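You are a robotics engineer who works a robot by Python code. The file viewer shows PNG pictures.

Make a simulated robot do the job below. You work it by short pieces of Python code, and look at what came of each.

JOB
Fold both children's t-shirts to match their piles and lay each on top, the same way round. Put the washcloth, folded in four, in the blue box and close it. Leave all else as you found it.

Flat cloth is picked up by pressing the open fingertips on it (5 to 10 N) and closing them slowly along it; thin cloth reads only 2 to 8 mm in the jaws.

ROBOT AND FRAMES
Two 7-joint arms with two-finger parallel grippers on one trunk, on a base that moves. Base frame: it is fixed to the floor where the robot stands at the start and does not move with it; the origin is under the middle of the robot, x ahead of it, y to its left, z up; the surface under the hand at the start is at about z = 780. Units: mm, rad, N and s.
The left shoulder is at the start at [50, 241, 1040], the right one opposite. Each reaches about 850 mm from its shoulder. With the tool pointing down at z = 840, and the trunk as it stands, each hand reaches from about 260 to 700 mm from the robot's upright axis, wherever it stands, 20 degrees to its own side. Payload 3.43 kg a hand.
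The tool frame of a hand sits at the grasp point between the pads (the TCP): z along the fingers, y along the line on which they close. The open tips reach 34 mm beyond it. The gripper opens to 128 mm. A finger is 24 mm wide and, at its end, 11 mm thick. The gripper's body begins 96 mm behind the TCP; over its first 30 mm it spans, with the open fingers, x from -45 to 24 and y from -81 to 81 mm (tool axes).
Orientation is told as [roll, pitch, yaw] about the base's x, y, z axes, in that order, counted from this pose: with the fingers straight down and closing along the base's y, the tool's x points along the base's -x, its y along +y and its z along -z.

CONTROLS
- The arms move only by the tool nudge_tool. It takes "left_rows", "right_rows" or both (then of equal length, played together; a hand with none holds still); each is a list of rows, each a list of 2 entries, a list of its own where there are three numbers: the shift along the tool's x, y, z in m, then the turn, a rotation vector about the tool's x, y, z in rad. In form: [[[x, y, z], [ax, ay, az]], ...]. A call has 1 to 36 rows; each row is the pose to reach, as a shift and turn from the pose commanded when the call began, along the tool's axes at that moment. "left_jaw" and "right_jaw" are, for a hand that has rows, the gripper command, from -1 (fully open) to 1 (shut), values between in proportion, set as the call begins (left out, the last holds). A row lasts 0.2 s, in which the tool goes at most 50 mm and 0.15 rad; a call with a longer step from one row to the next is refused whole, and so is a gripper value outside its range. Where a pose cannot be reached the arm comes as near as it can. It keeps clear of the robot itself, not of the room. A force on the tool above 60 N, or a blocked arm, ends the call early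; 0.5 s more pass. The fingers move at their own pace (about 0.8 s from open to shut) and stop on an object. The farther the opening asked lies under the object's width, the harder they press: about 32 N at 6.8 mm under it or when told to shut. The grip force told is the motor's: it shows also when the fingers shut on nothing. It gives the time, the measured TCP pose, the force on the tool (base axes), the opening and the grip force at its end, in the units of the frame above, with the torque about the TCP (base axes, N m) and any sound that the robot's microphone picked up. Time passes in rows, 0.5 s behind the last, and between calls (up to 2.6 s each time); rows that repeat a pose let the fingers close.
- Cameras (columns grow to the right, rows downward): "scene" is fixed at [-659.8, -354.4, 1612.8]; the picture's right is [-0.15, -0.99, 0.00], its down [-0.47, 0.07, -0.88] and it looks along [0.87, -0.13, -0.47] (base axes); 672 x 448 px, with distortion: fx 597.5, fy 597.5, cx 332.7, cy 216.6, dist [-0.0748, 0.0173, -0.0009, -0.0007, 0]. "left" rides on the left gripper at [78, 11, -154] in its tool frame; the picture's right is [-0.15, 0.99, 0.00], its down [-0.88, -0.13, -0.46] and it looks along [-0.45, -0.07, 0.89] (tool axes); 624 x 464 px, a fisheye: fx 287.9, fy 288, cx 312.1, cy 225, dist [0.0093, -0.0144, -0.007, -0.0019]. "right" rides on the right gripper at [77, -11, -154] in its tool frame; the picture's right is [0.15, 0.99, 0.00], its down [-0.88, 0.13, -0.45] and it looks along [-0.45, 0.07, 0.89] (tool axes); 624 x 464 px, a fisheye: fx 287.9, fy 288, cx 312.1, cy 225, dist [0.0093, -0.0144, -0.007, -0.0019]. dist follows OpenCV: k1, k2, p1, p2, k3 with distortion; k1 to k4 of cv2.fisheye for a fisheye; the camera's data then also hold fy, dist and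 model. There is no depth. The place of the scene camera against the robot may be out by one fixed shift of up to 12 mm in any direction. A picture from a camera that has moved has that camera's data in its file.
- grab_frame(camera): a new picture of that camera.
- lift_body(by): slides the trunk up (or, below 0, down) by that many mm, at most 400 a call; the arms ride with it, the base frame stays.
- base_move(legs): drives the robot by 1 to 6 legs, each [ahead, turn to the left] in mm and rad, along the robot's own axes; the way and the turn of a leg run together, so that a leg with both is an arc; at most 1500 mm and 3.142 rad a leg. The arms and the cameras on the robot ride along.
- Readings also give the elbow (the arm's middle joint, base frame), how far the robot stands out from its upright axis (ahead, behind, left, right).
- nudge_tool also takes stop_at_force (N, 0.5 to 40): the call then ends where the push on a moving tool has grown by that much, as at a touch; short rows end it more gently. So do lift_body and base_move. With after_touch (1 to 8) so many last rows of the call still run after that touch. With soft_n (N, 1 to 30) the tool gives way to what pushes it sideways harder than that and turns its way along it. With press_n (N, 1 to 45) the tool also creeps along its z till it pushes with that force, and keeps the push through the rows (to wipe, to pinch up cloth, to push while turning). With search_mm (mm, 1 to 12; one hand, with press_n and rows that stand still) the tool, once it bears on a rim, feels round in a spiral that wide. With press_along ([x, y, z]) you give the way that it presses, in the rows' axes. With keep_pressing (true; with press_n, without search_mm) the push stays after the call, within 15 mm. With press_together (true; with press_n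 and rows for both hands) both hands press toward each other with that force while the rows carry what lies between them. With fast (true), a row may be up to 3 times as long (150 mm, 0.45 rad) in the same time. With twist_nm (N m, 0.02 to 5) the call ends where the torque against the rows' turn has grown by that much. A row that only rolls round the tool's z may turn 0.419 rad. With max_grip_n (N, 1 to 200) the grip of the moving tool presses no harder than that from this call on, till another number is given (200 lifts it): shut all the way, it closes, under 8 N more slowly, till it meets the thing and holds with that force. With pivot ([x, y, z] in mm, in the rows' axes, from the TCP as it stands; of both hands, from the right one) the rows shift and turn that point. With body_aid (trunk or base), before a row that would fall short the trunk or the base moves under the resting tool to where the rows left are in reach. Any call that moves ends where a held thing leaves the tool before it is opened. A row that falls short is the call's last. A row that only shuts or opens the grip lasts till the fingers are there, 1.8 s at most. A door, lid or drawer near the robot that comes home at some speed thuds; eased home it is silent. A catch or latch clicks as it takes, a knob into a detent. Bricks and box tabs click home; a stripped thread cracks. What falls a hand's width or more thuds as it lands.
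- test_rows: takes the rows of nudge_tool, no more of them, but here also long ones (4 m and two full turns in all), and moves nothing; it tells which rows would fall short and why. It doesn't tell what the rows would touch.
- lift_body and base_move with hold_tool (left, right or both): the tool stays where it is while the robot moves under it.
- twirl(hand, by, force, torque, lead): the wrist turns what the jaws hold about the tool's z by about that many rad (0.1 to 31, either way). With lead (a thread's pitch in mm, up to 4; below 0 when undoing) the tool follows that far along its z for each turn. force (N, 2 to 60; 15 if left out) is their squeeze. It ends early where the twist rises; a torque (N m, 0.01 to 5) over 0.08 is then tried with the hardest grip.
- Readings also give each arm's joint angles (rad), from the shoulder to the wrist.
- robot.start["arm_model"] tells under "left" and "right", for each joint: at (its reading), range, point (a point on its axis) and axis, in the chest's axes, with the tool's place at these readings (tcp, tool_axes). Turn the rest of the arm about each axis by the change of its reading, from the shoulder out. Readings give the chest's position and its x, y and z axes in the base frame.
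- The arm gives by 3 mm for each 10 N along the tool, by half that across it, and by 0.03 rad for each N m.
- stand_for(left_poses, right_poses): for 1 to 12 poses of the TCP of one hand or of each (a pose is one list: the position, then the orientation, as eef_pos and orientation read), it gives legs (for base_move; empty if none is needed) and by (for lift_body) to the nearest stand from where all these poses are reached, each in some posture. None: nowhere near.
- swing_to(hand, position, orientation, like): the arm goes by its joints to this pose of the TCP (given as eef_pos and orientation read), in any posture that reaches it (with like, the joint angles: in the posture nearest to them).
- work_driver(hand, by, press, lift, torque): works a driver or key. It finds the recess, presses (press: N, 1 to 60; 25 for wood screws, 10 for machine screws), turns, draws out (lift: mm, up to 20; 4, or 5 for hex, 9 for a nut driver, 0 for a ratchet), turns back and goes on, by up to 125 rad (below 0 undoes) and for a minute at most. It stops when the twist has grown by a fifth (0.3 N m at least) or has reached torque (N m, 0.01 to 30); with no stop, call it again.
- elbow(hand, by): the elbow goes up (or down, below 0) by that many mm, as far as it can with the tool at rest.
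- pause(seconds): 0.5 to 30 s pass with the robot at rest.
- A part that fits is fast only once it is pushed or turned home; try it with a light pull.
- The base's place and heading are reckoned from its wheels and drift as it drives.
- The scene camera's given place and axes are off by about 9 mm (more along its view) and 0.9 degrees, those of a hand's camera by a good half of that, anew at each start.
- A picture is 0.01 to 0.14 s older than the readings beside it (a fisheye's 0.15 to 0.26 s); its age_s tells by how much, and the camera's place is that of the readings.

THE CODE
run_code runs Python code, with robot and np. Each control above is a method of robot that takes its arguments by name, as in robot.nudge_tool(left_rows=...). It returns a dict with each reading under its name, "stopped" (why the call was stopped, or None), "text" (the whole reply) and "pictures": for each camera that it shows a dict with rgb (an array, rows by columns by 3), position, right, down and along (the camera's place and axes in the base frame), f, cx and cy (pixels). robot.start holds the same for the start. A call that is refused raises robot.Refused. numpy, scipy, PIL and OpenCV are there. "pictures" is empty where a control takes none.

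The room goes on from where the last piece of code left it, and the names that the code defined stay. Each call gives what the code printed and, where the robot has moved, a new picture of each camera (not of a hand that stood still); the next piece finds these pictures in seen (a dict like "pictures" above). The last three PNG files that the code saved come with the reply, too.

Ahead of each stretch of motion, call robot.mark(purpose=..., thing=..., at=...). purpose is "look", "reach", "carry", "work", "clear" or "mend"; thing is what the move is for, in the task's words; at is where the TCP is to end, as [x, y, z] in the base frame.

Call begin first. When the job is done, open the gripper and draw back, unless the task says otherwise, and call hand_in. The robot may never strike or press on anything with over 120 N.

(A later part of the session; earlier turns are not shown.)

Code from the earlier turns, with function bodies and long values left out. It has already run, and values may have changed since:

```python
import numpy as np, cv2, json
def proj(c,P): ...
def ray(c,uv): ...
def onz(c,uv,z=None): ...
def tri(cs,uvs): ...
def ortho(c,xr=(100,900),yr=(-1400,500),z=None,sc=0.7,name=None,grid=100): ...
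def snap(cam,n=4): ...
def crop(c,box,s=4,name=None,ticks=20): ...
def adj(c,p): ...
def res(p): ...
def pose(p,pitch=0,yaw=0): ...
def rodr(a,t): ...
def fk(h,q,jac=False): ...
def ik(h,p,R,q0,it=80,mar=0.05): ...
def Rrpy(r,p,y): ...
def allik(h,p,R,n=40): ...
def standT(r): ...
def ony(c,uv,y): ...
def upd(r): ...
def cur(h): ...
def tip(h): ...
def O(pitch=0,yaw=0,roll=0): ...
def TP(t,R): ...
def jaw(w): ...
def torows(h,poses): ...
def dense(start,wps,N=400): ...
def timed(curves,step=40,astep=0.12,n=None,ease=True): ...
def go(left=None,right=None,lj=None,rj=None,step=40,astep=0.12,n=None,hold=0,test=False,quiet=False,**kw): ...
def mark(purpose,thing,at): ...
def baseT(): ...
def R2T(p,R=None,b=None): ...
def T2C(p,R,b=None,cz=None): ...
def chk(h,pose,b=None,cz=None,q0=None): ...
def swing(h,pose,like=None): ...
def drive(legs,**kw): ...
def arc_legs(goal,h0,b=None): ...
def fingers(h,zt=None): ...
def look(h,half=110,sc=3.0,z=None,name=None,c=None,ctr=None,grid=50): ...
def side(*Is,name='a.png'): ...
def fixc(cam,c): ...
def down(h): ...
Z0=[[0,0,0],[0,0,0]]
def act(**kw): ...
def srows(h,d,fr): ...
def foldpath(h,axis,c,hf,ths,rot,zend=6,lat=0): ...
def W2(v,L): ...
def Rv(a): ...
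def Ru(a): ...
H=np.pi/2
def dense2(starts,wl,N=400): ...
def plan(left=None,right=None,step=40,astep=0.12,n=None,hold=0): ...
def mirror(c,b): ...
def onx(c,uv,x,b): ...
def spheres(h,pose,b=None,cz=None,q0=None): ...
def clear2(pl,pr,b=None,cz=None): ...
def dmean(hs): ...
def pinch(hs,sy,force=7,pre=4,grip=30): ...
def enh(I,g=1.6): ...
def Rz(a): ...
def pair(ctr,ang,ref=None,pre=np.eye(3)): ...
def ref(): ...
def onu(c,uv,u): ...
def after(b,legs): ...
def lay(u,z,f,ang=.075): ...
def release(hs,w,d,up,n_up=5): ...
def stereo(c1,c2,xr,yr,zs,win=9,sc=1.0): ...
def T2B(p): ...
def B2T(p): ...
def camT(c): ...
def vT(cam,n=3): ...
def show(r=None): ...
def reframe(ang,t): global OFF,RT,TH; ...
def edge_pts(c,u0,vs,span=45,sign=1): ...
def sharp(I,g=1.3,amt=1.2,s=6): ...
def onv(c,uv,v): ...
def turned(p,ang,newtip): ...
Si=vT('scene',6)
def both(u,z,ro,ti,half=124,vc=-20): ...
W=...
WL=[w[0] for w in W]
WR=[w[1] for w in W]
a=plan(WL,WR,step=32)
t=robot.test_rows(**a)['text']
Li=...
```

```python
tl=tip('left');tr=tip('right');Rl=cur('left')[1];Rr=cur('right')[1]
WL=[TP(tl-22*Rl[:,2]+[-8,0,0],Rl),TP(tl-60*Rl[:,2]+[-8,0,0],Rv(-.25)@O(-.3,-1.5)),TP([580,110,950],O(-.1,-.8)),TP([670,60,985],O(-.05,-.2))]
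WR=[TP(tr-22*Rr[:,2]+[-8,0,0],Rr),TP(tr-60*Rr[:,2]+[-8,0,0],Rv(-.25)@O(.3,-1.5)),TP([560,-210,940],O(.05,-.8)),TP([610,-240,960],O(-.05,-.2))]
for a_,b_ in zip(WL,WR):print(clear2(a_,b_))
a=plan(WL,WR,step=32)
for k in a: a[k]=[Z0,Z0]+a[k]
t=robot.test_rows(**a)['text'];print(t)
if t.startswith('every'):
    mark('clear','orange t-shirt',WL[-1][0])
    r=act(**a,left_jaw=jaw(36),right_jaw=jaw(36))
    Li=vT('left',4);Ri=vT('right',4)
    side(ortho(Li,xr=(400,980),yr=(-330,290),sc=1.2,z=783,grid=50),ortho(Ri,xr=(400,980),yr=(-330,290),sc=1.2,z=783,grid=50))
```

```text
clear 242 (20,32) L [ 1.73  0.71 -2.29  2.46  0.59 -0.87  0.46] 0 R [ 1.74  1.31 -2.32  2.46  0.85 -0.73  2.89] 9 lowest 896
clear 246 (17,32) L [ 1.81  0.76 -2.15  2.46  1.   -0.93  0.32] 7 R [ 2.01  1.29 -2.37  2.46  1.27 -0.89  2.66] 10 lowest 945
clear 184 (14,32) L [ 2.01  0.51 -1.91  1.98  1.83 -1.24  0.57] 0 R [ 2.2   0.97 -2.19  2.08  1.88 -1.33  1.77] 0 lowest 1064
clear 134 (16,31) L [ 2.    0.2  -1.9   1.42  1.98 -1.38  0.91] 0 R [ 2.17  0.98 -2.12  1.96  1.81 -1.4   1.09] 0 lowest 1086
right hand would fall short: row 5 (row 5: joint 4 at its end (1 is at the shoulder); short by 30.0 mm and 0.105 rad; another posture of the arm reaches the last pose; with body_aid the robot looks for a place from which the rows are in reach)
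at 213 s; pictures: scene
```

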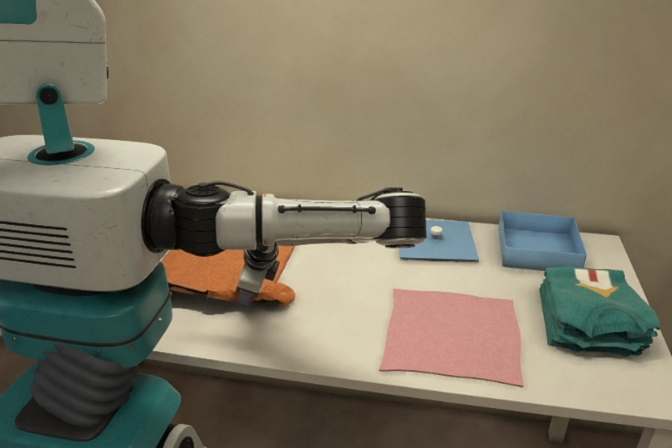

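```python
WL=[TP(tl-22*Rl[:,2]+[-8,0,0],Rv(-.24)@O(-.34,-H)),TP(tl-60*Rl[:,2]+[-8,0,0],Rv(-.08)@O(-.3,-1.5)),TP([580,110,950],O(-.1,-.8)),TP([670,60,985],O(-.05,-.2))]
WR=[TP(tr-22*Rr[:,2]+[-8,0,0],Rv(-.24)@O(.34,-H)),TP(tr-60*Rr[:,2]+[-8,0,0],Rv(-.08)@O(.3,-1.5)),TP([560,-210,940],O(.05,-.8)),TP([610,-240,960],O(-.05,-.2))]
a=plan(WL,WR,step=32)
for k in a: a[k]=[Z0,Z0]+a[k]
t=robot.test_rows(**a)['text'];print(t)
if t.startswith('every'):
    mark('clear','orange t-shirt',WL[-1][0])
    r=act(**a,left_jaw=jaw(36),right_jaw=jaw(36))
    Li=vT('left',4);Ri=vT('right',4)
    side(ortho(Li,xr=(400,980),yr=(-330,290),sc=1.2,z=783,grid=50),ortho(Ri,xr=(400,980),yr=(-330,290),sc=1.2,z=783,grid=50))
```

```text
every row is in reach
left tip [670.5  59.9 984.8] rpy [-0.   -0.05 -0.2 ] w 35.5 g 0.0 F [ 0.8 -1.7 -0.6] q [ 2.04  0.18 -1.96  1.43  2.04 -1.34  0.9 ] elb [ 504.  317. 1304.]
right tip [ 610.9 -239.9  959.6] rpy [ 0.   -0.05 -0.2 ] w 35.9 g 0.0 F [-0.3 -0.9  0.3] q [ 1.89  1.05 -1.76  1.97  1.7  -1.56  1.11] elb [ 400. -464. 1222.]
base [177.05  32.57   0.01] chest z 1172.0 t 217.6
at 218 s; pictures: scene, right, left, a.png
```

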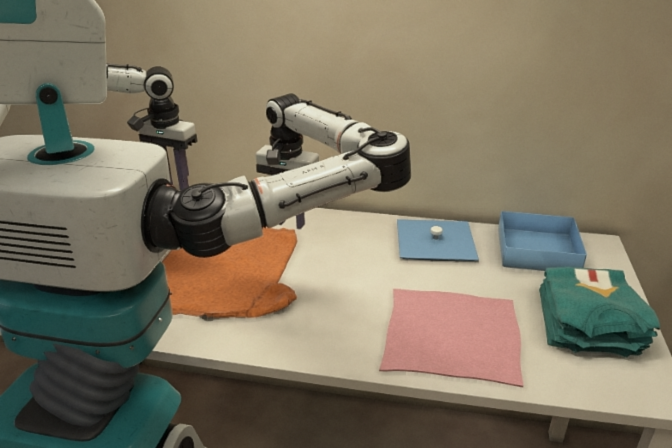

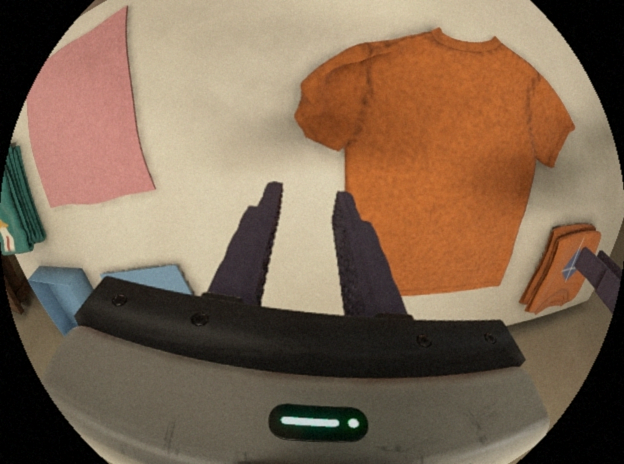

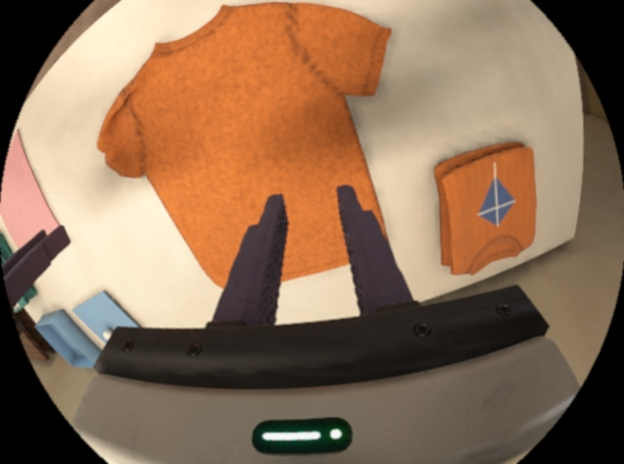

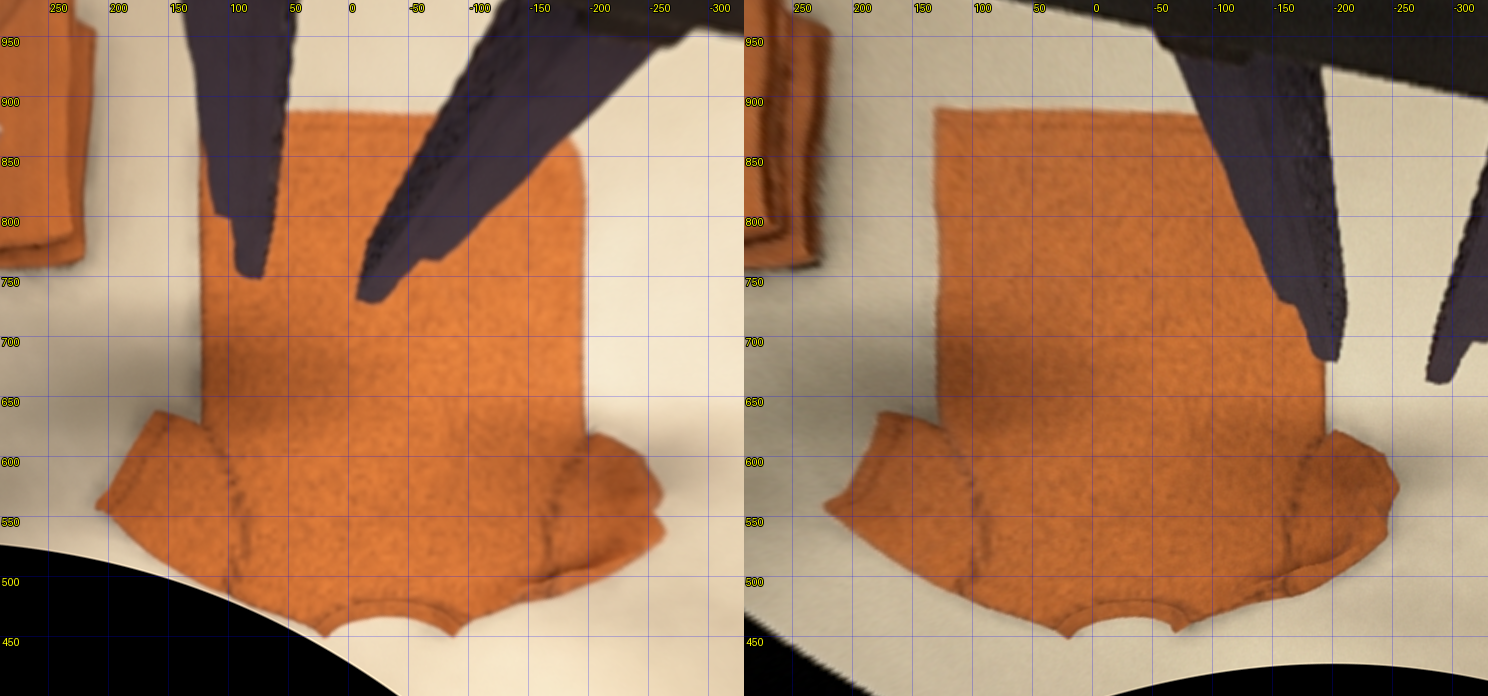

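```python
print('kite',tri([Li,Ri],[(497,205),(573,263.5)]))
print(onz(Li,[(441,177),(531,147),(535,240),(456,274),(473,273),(516,258)],812)[:,:2].round().tolist())
bR=np.array([177,33,-.25]);bL=np.array([177,33,0.]);cz=1060
print('R start',clear2(TP([872,-168,788],O(-.62,-.25)),TP([566,-226,786],O(-.3,-.1)),bR,cz))
for ro in(.3,.45):print('R end',clear2(TP([872,-75,805],Ru(-.55)@O(-.62,-.25)),TP([566,-38,808],Ru(-ro)@O(-.3,-.1)),bR,cz))
print('L start',clear2(TP([568,172,786],O(-.3,.1)),TP([875,97,788],O(-.62,.25)),bL,cz))
for ro in(.3,.45):print('L end',clear2(TP([568,-35,812],Ru(ro)@O(-.3,.1)),TP([875,5,805],Ru(.55)@O(-.62,.25)),bL,cz))
side(sharp(crop(Ri,(285,25,385,165),6,ticks=10),1.3),sharp(crop(vT('scene',6),(240,220,310,325),8,ticks=10),1.3))
```

```text
kite (array([830.74, 302.8 , 827.43]), [4.3235261785812735, 4.323526178581283])
[[769.0, 219.0], [766.0, 390.0], [956.0, 409.0], [962.0, 228.0], [975.0, 263.0], [981.0, 362.0]]
R start clear 112 (32,29) L [ 1.69 -0.16 -2.13  0.75  1.52 -0.9   1.07] 0 R [ 2.05  0.7  -2.17  2.17  1.41 -1.05  1.32] 0 lowest 870
R end clear 101 (41,29) L [ 1.68  0.52 -2.03  1.47  0.95 -0.43  1.67] 0 R [ 2.08 -0.17 -1.99  1.79  1.69 -1.33  1.66] 0 lowest 840
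R end clear 98 (40,31) L [ 1.68  0.52 -2.03  1.47  0.95 -0.43  1.67] 0 R [ 2.07 -0.3  -2.01  1.68  1.72 -1.45  1.62] 0 lowest 840
L start clear 119 (16,41) L [ 2.1   0.57 -2.17  2.31  1.39 -1.12  1.81] 0 R [ 1.71 -0.1  -2.07  0.91  1.5  -0.82  0.93] 0 lowest 870
L end clear 64 (16,39) L [ 2.05 -0.34 -1.97  1.51  1.84 -1.44  1.76] 0 R [ 1.6   0.48 -1.91  1.31  1.6  -0.36  0.79] 0 lowest 840
L end clear 57 (35,38) L [ 1.62 -0.35 -1.67  1.37  1.39 -1.96  1.71] 3 R [ 1.6   0.48 -1.91  1.31  1.6  -0.36  0.79] 0 lowest 840
at 218 s; pictures: a.png
```

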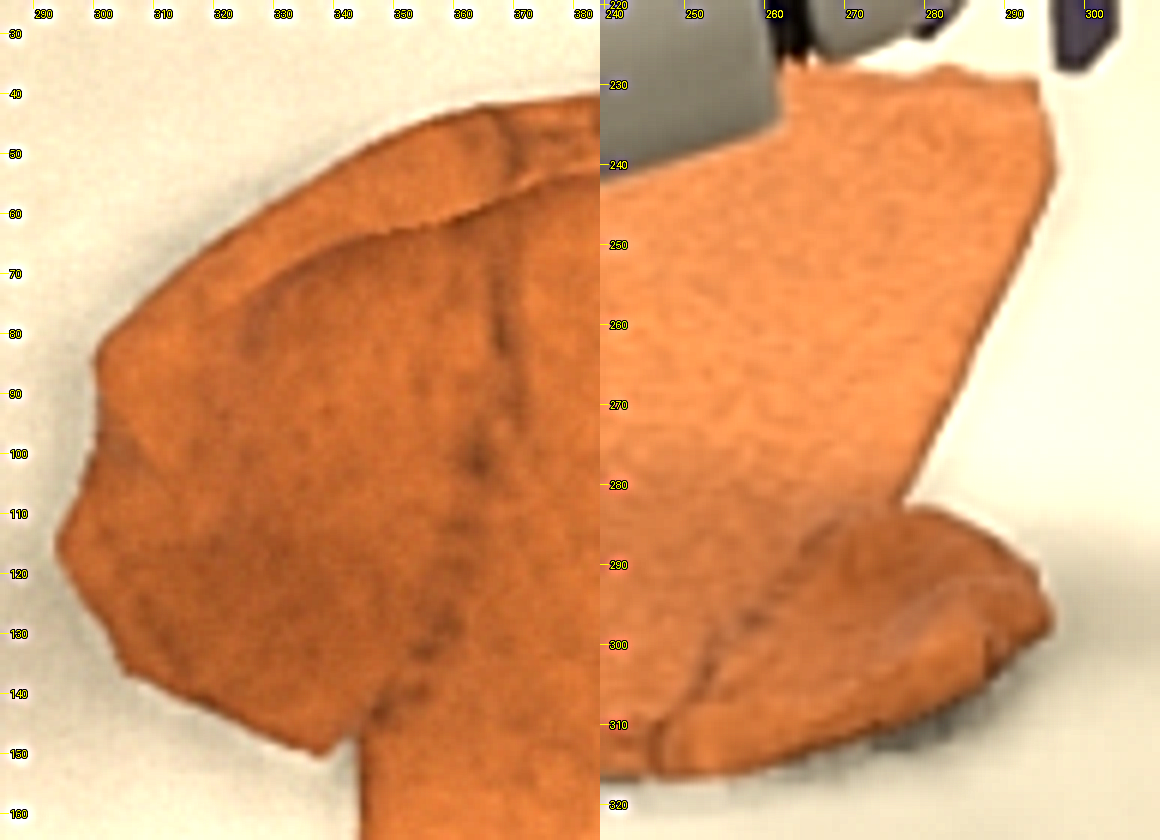

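```python
mark('reach','orange t-shirt',TP([872,-168,788],O(-.62,-.25))[0])
r=upd(robot.base_move(legs=[[0,-.26]]))
r=upd(robot.lift_body(by=-110))
OL=O(-.6,-.22);OR=O(-.3,-.1)
WL=[TP([800,-135,870],O(-.45,-.3)),TP([868,-165,825],OL)]
WR=[TP([545,-270,855],O(-.2,-.25)),TP([566,-226,832],OR)]
go(WL,WR,test=True)
r=go(WL,WR,lj=42,rj=42)
Lj=vT('left',3);Rj=vT('right',3)
side(look('left',c=Lj,z=785,half=90,sc=3.6),look('right',c=Rj,z=792,half=90,sc=3.6))
```

```text
8 rows: every row is in reach
left tip [ 867.6 -165.3  824.1] rpy [ 0.   -0.59 -0.22] w 41.7 g 0.0 F [ 0.3 -0.1  2.4] q [ 1.75 -0.17 -2.1   0.75  1.6  -0.98  1.05] elb [ 560.  115. 1107.]
right tip [ 566.1 -225.4  831.2] rpy [-0.  -0.3 -0.1] w 42.1 g 0.1 F [-0.4 -0.6 -0.7] q [ 1.83  0.81 -1.77  2.17  1.43 -1.37  1.23] elb [ 332. -472. 1117.]
base [180.26  31.24  -0.25] chest z 1062.9 t 223.1
at 223 s; pictures: scene, right, left, a.png
```

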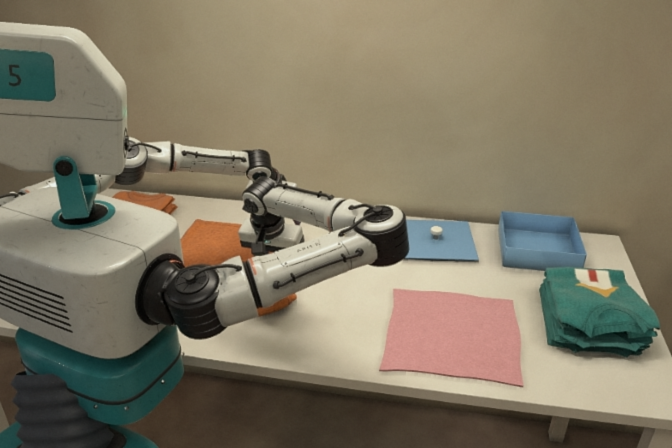

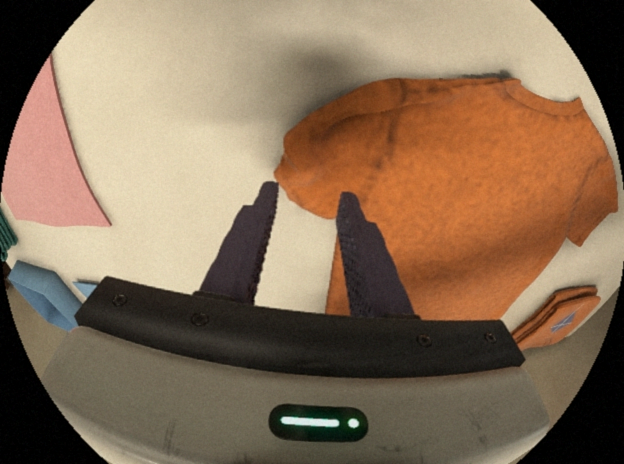

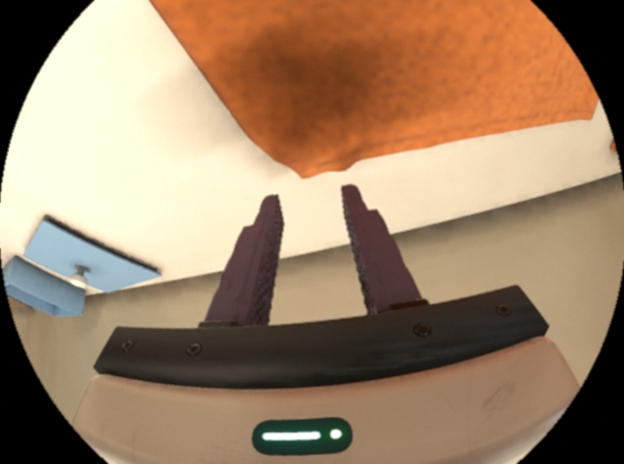

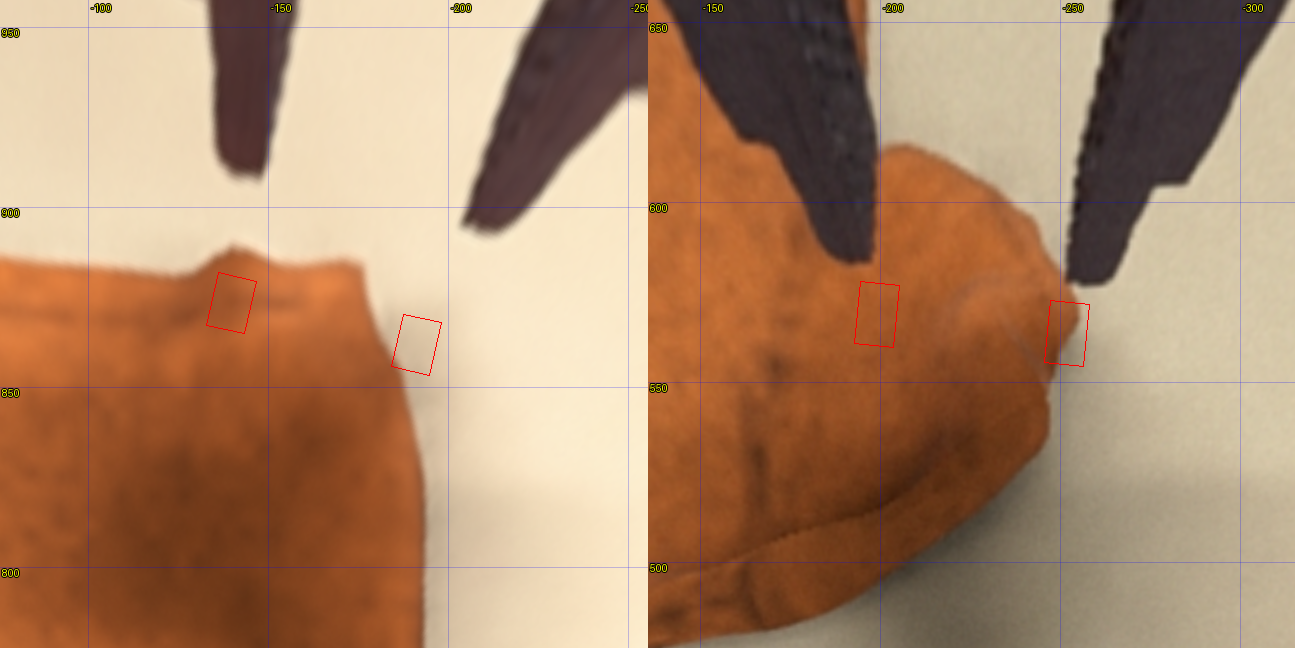

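```python
r=go([TP([861,-164,800],OL),TP([860,-164,790],OL)],[TP([567,-220,800],OR),TP([567,-220,788],OR)],lj=33,rj=41,step=16,quiet=True)
r=pinch(['left','right'],[12,15],force=9)
```

```text
pressed [('left', 788.6, 9.0), ('right', 785.3, 9.4)]
left tip [ 863.7 -154.4  788.9] rpy [-0.01 -0.61 -0.22] w 5.5 g 5.4 F [-2.  -5.   9.4] q [ 1.7  -0.1  -2.09  0.87  1.45 -0.93  1.17] elb [ 570.  132. 1092.]
right tip [ 568.  -205.   785.4] rpy [ 0.01 -0.31 -0.1 ] w 5.5 g 14.4 F [-0.4 -0.7  9.1] q [ 1.72  0.75 -1.8   2.17  1.29 -1.31  1.33] elb [ 352. -462. 1093.]
base [180.26  31.24  -0.25] chest z 1062.3 t 227.7
at 228 s; pictures: scene, right, left
```

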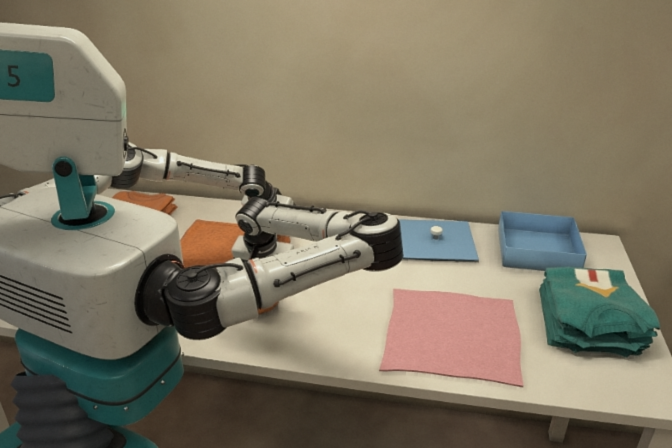

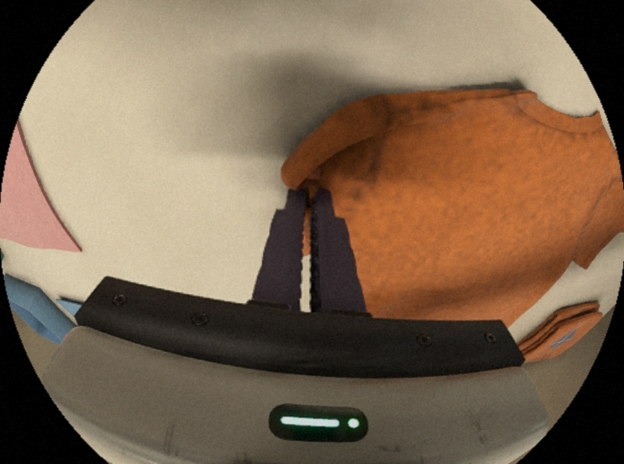

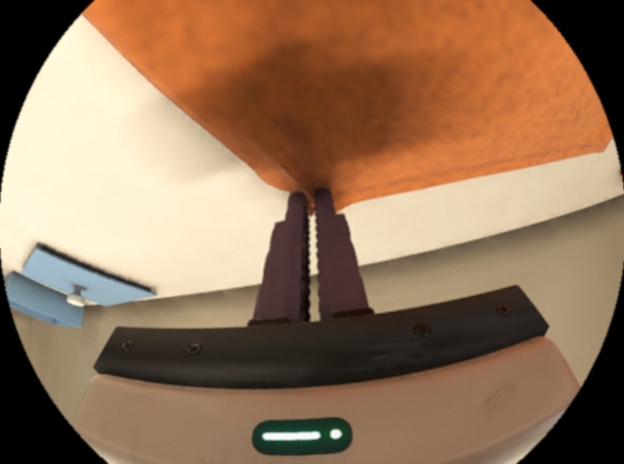

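```python
WL=[TP([863,-150,802],Ru(-.1)@OL),TP([863,-136,815],Ru(-.22)@OL),TP([863,-118,820],Ru(-.35)@OL),TP([863,-98,816],Ru(-.47)@OL),TP([863,-84,808],Ru(-.55)@OL)]
WR=[TP([568,-196,818],Ru(-.06)@OR),TP([568,-162,848],Ru(-.15)@OR),TP([568,-120,858],Ru(-.26)@OR),TP([568,-76,842],Ru(-.36)@OR),TP([568,-46,814],Ru(-.42)@OR)]
print(clear2(WL[-1],WR[-1]))
a=plan(WL,WR,step=20);t=robot.test_rows(**a)['text'];print(t)
if t.startswith('every'):
    mark('work','orange t-shirt',WR[-1][0])
    r=act(**a,left_jaw=1,right_jaw=1)
    Lj=vT('left',3);Rj=vT('right',3);Sj=vT('scene',3)
    side(ortho(Lj,xr=(420,930),yr=(-220,160),sc=1.6,z=787,grid=50),ortho(Rj,xr=(420,930),yr=(-220,160),sc=1.6,z=787,grid=50))
```

```text
clear 94 (40,31) L [ 1.71  0.49 -2.05  1.49  0.97 -0.46  1.72] 0 R [ 2.09 -0.25 -2.    1.73  1.72 -1.43  1.64] 0 lowest 846
every row is in reach
left tip [862.9 -82.  804.2] rpy [-0.66 -0.61  0.17] w 2.0 g 32.2 F [-1.  -0.1  2.8] q [ 1.71  0.48 -2.05  1.48  0.99 -0.47  1.7 ] elb [ 591.  310. 1093.]
right tip [567.5 -45.6 808.7] rpy [-0.44 -0.31  0.04] w 4.7 g 31.7 F [-0.7  0.9 -1.4] q [ 1.8  -0.15 -1.81  1.73  1.47 -1.72  1.64] elb [ 473. -221. 1127.]
base [180.26  31.24  -0.25] chest z 1061.7 t 231.2
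at 231 s; pictures: scene, right, left, a.png
```

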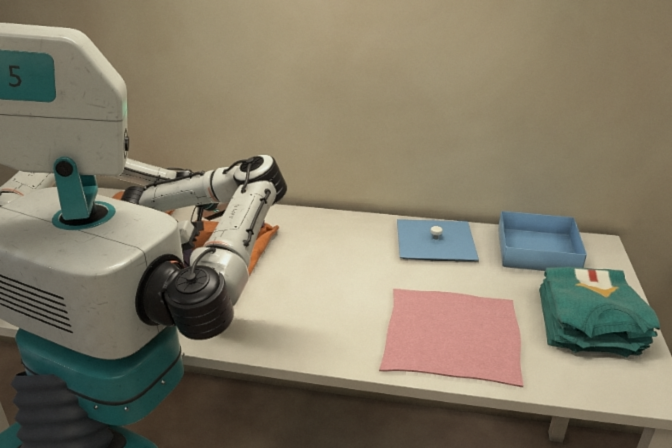

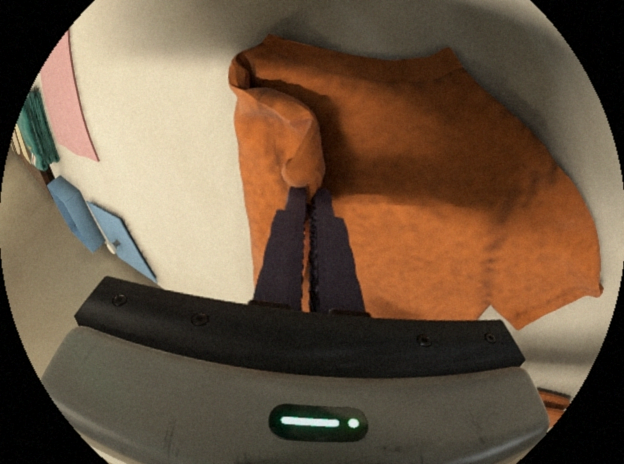

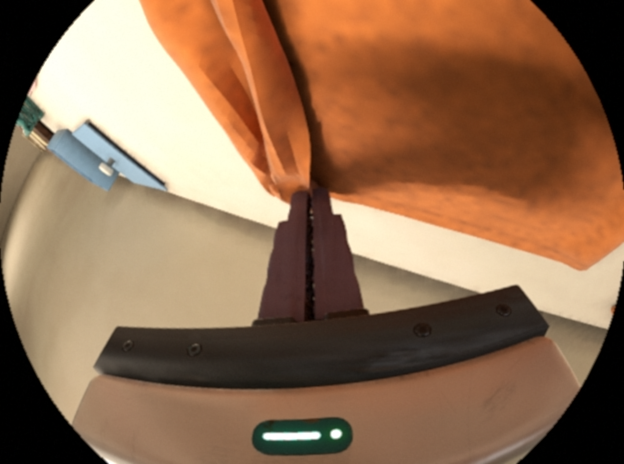

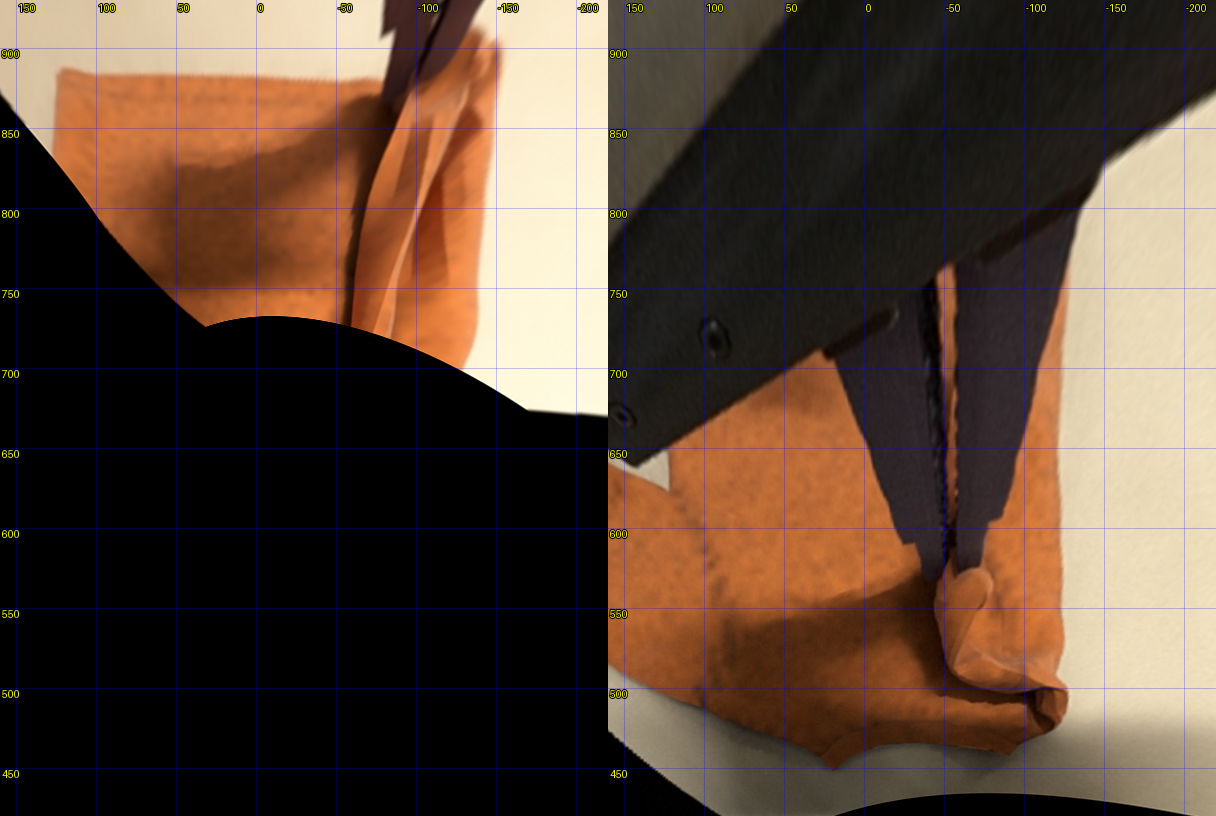

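```python
r=go([TP([861,-52,808],Ru(-.58)@OL)],[TP([568,-42,810],Ru(-.42)@OR)],n=4)
Lj=vT('left',3);Sj=vT('scene',5)
side(ortho(Lj,xr=(680,950),yr=(-200,100),sc=2.4,z=790,grid=50),sharp(crop(Sj,(225,210,300,290),8,ticks=10)))
```

```text
left tip [860.6 -52.1 807.6] rpy [-0.71 -0.61  0.19] w 2.0 g 32.2 F [-1.8 -0.9  1.3] q [ 1.72  0.59 -2.06  1.56  0.93 -0.41  1.72] elb [ 583.  344. 1092.]
right tip [567.9 -42.5 810. ] rpy [-0.44 -0.31  0.04] w 4.7 g 31.7 F [-0.7  0.7 -1.1] q [ 1.8  -0.16 -1.81  1.72  1.47 -1.72  1.64] elb [ 473. -217. 1127.]
base [180.26  31.24  -0.25] chest z 1061.5 t 232.3
at 232 s; pictures: scene, left, a.png
```

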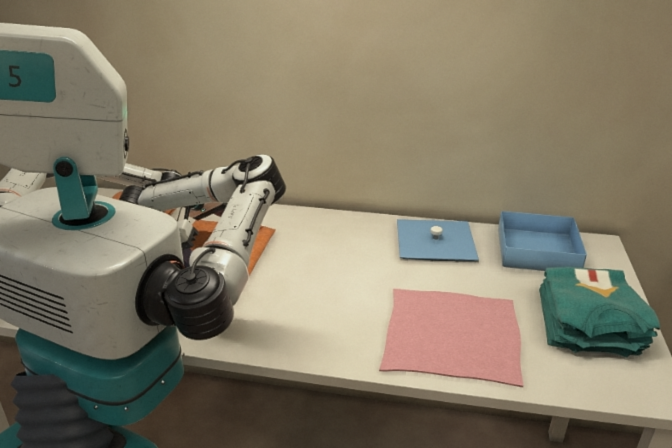

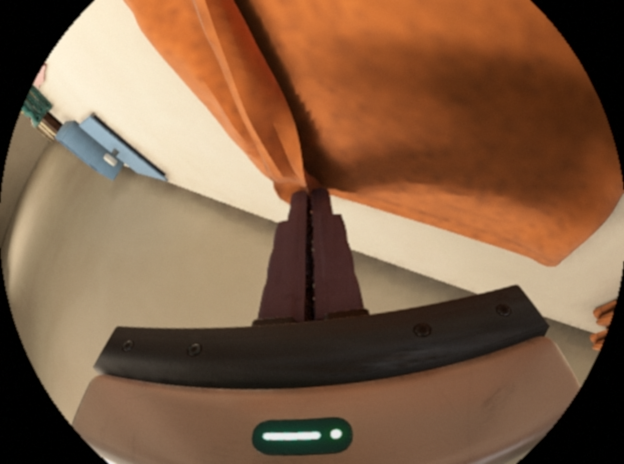

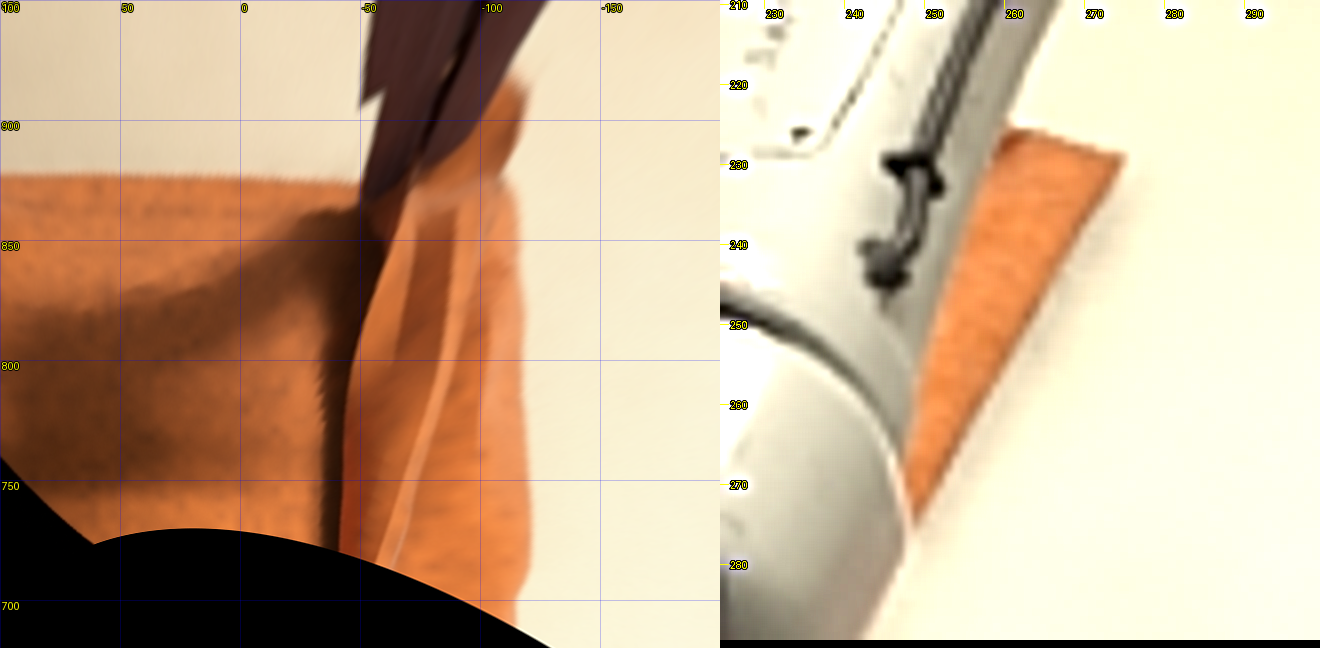

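```python
tl=tip('left');tr=tip('right');Rl=cur('left')[1];Rr=cur('right')[1]
WL=[TP(tl-20*Rl[:,2]+[0,8,8],Rl),TP([790,20,890],Ru(-.25)@O(-.45,-.15)),TP([640,60,915],O(-.3,-.15))]
WR=[TP(tr-20*Rr[:,2]+[0,8,6],Rr),TP([600,-90,890],Ru(-.15)@O(-.3,-.1)),TP([720,-200,915],O(-.4,-.05))]
for a_,b_ in zip(WL,WR):print(clear2(a_,b_))
a=plan(WL,WR,step=32)
for k in a: a[k]=[Z0,Z0]+a[k]
t=robot.test_rows(**a)['text'];print(t)
if t.startswith('every'):
    mark('clear','orange t-shirt',WL[-1][0])
    r=act(**a,left_jaw=jaw(30),right_jaw=jaw(33))
    mark('reach','orange t-shirt',TP([568,172,786],O(-.3,.1))[0])
    r=drive([[0,.23]])
    Lj=vT('left',3);Rj=vT('right',3)
    side(ortho(Lj,xr=(420,930),yr=(-180,240),sc=1.6,z=786,grid=50),ortho(Rj,xr=(420,930),yr=(-180,240),sc=1.6,z=786,grid=50))
```

```text
clear 92 (32,29) L [ 1.75  0.69 -2.03  1.66  0.97 -0.46  1.65] 0 R [ 2.13 -0.29 -1.95  1.69  1.78 -1.46  1.61] 0 lowest 862
clear 57 (32,29) L [ 2.08  0.65 -2.05  1.75  1.56 -0.94  1.28] 0 R [ 2.2   0.16 -1.92  1.85  1.78 -1.3   1.42] 0 lowest 977
clear 102 (14,31) L [ 2.29  0.63 -1.99  2.07  1.79 -1.3   1.43] 0 R [ 2.09  0.44 -1.97  1.58  1.73 -1.16  0.91] 0 lowest 1027
every row is in reach
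left tip [639.5  60.2 915.1] rpy [ 0.   -0.3  -0.15] w 30.0 g 0.1 F [ 0.9 -1.8  1.9] q [ 2.38  0.58 -2.09  2.06  1.85 -1.22  1.42] elb [ 511.  359. 1249.]
right tip [ 718.6 -200.9  914.9] rpy [ 0.   -0.4  -0.06] w 32.8 g 0.0 F [-0.4  0.2 -0.3] q [ 1.81  0.5  -1.58  1.59  1.47 -1.42  0.92] elb [ 402. -408. 1128.]
base [180.26  31.24  -0.25] chest z 1061.3 t 236.4
left tip [622.1 163.6 915. ] rpy [-0.   -0.3   0.09] w 30.0 g 0.1 F [-0.2 -0.2  2. ] q [ 2.38  0.58 -2.09  2.06  1.85 -1.22  1.41] elb [ 429.  425. 1249.]
right tip [758.5 -72.2 914.4] rpy [ 0.   -0.41  0.17] w 32.8 g 0.1 F [-0.6  0.5 -0.5] q [ 1.81  0.5  -1.58  1.59  1.46 -1.42  0.92] elb [ 496. -345. 1128.]
base [178.64  35.33  -0.01] chest z 1061.3 t 237.7
at 238 s; pictures: scene, right, left, a.png
```

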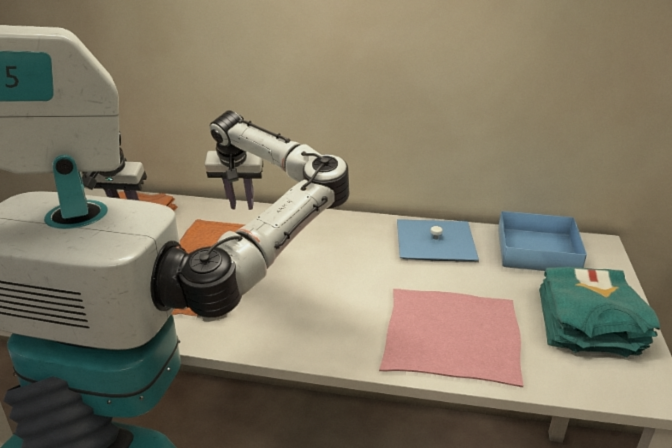

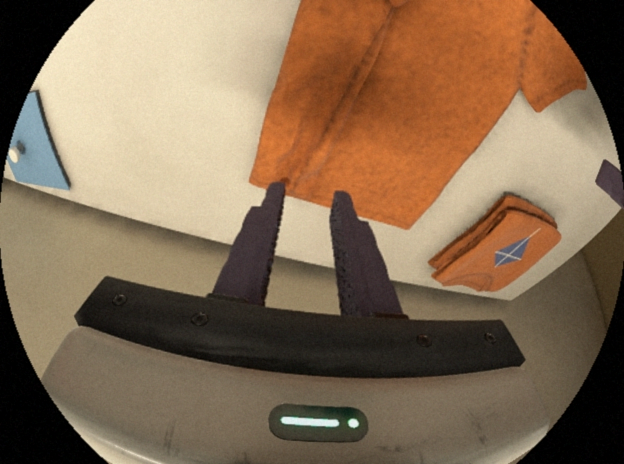

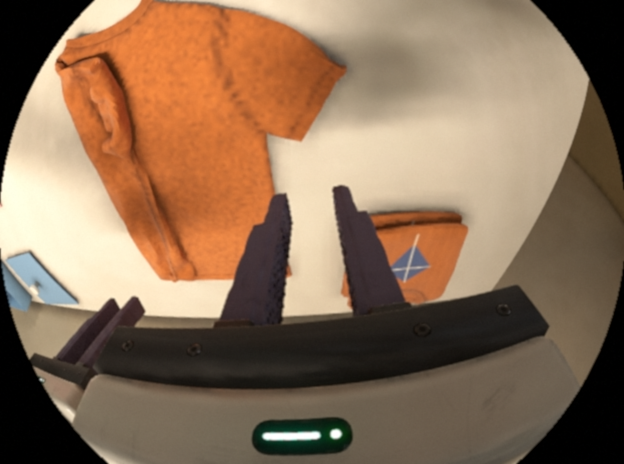

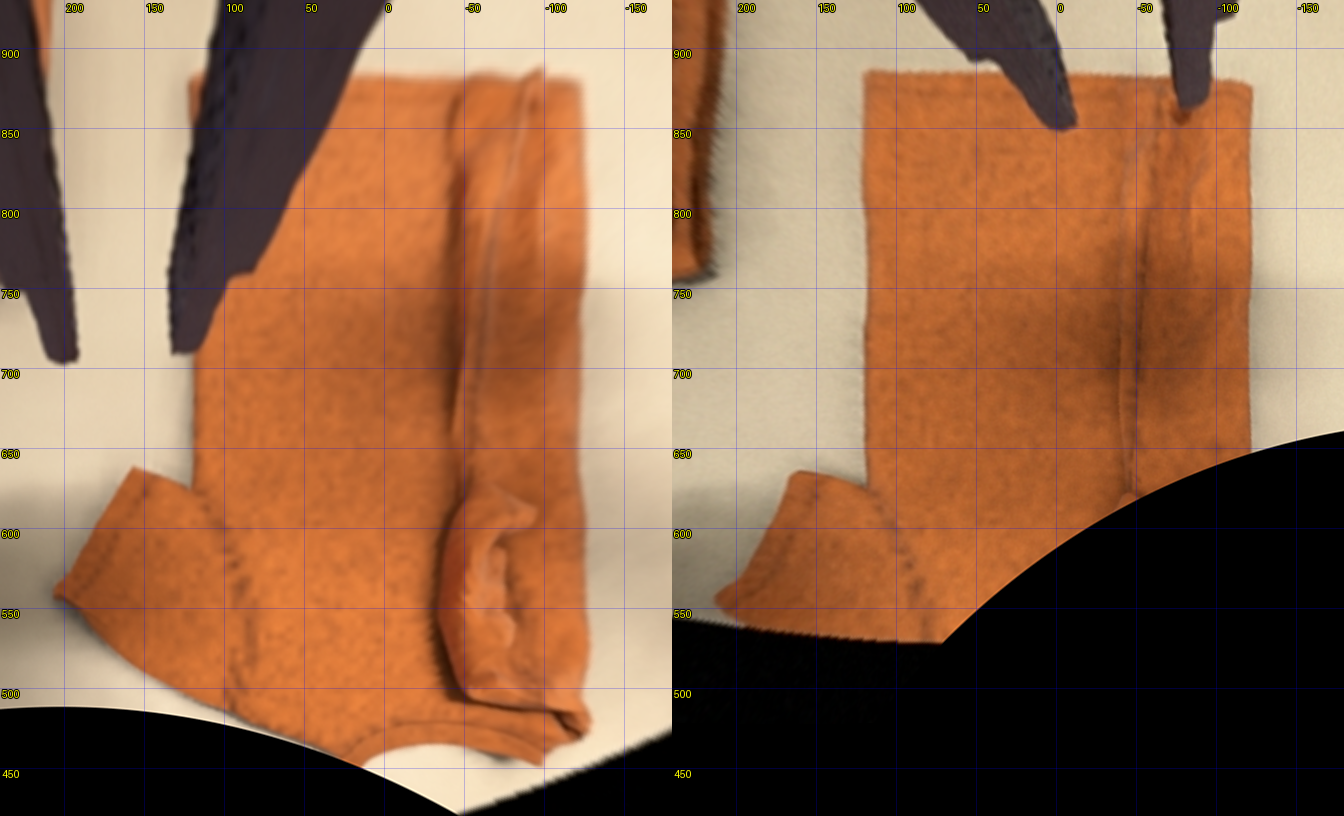

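```python
Lj=vT('left',8);Sj=vT('scene',6)
side(sharp(crop(Lj,(45,30,175,190),6,ticks=10),1.3,s=8),sharp(crop(Sj,(165,275,225,325),10,ticks=10)))
```

```text
at 238 s; pictures: a.png
```

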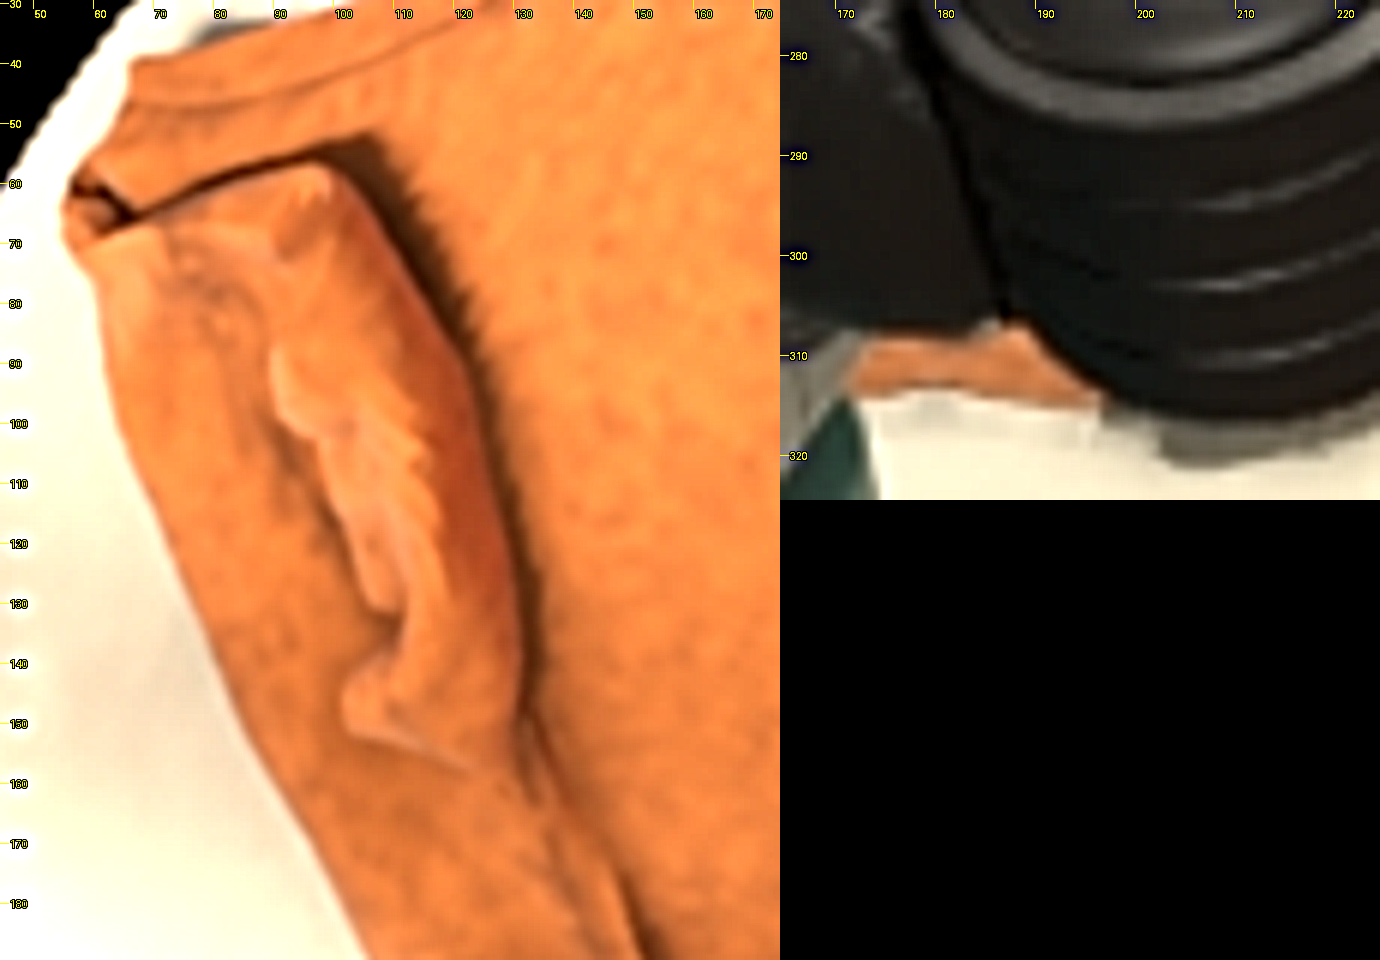

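```python
OL=O(-.3,.1);OR=O(-.6,.22)
WL=[TP([590,167,860],OL),TP([574,167,808],OL)]
WR=[TP([835,55,870],O(-.52,.2)),TP([870,99,808],OR)]
for a_,b_ in zip(WL,WR):print(clear2(a_,b_))
go(WL,WR,test=True)
r=go(WL,WR,lj=37,rj=33,step=32)
Lj=vT('left',3);Rj=vT('right',3)
side(look('left',c=Lj,z=785,half=90,sc=3.6),look('right',c=Rj,z=785,half=90,sc=3.6))
```

```text
clear 86 (14,32) L [ 2.23  0.61 -2.06  2.22  1.65 -1.21  1.63] 0 R [ 1.91  0.04 -1.99  1.14  1.64 -1.01  0.93] 0 lowest 969
clear 105 (14,32) L [ 2.14  0.58 -2.14  2.3   1.47 -1.14  1.78] 0 R [ 1.74 -0.13 -2.05  0.9   1.54 -0.87  0.93] 0 lowest 893
8 rows: every row is in reach
left tip [573.6 167.7 807.5] rpy [ 0.   -0.3   0.09] w 37.1 g 0.0 F [ 0.5 -2.   2.1] q [ 2.24  0.53 -2.24  2.31  1.5  -1.04  1.79] elb [ 459.  415. 1222.]
right tip [870.   99.4 807.8] rpy [-0.01 -0.6   0.22] w 32.8 g 0.1 F [-0.8  1.7 -1.2] q [ 1.56 -0.09 -1.68  0.89  1.18 -1.06  0.88] elb [ 533. -166. 1057.]
base [178.7   35.46  -0.01] chest z 1061.6 t 240.1
at 240 s; pictures: scene, right, left, a.png
```

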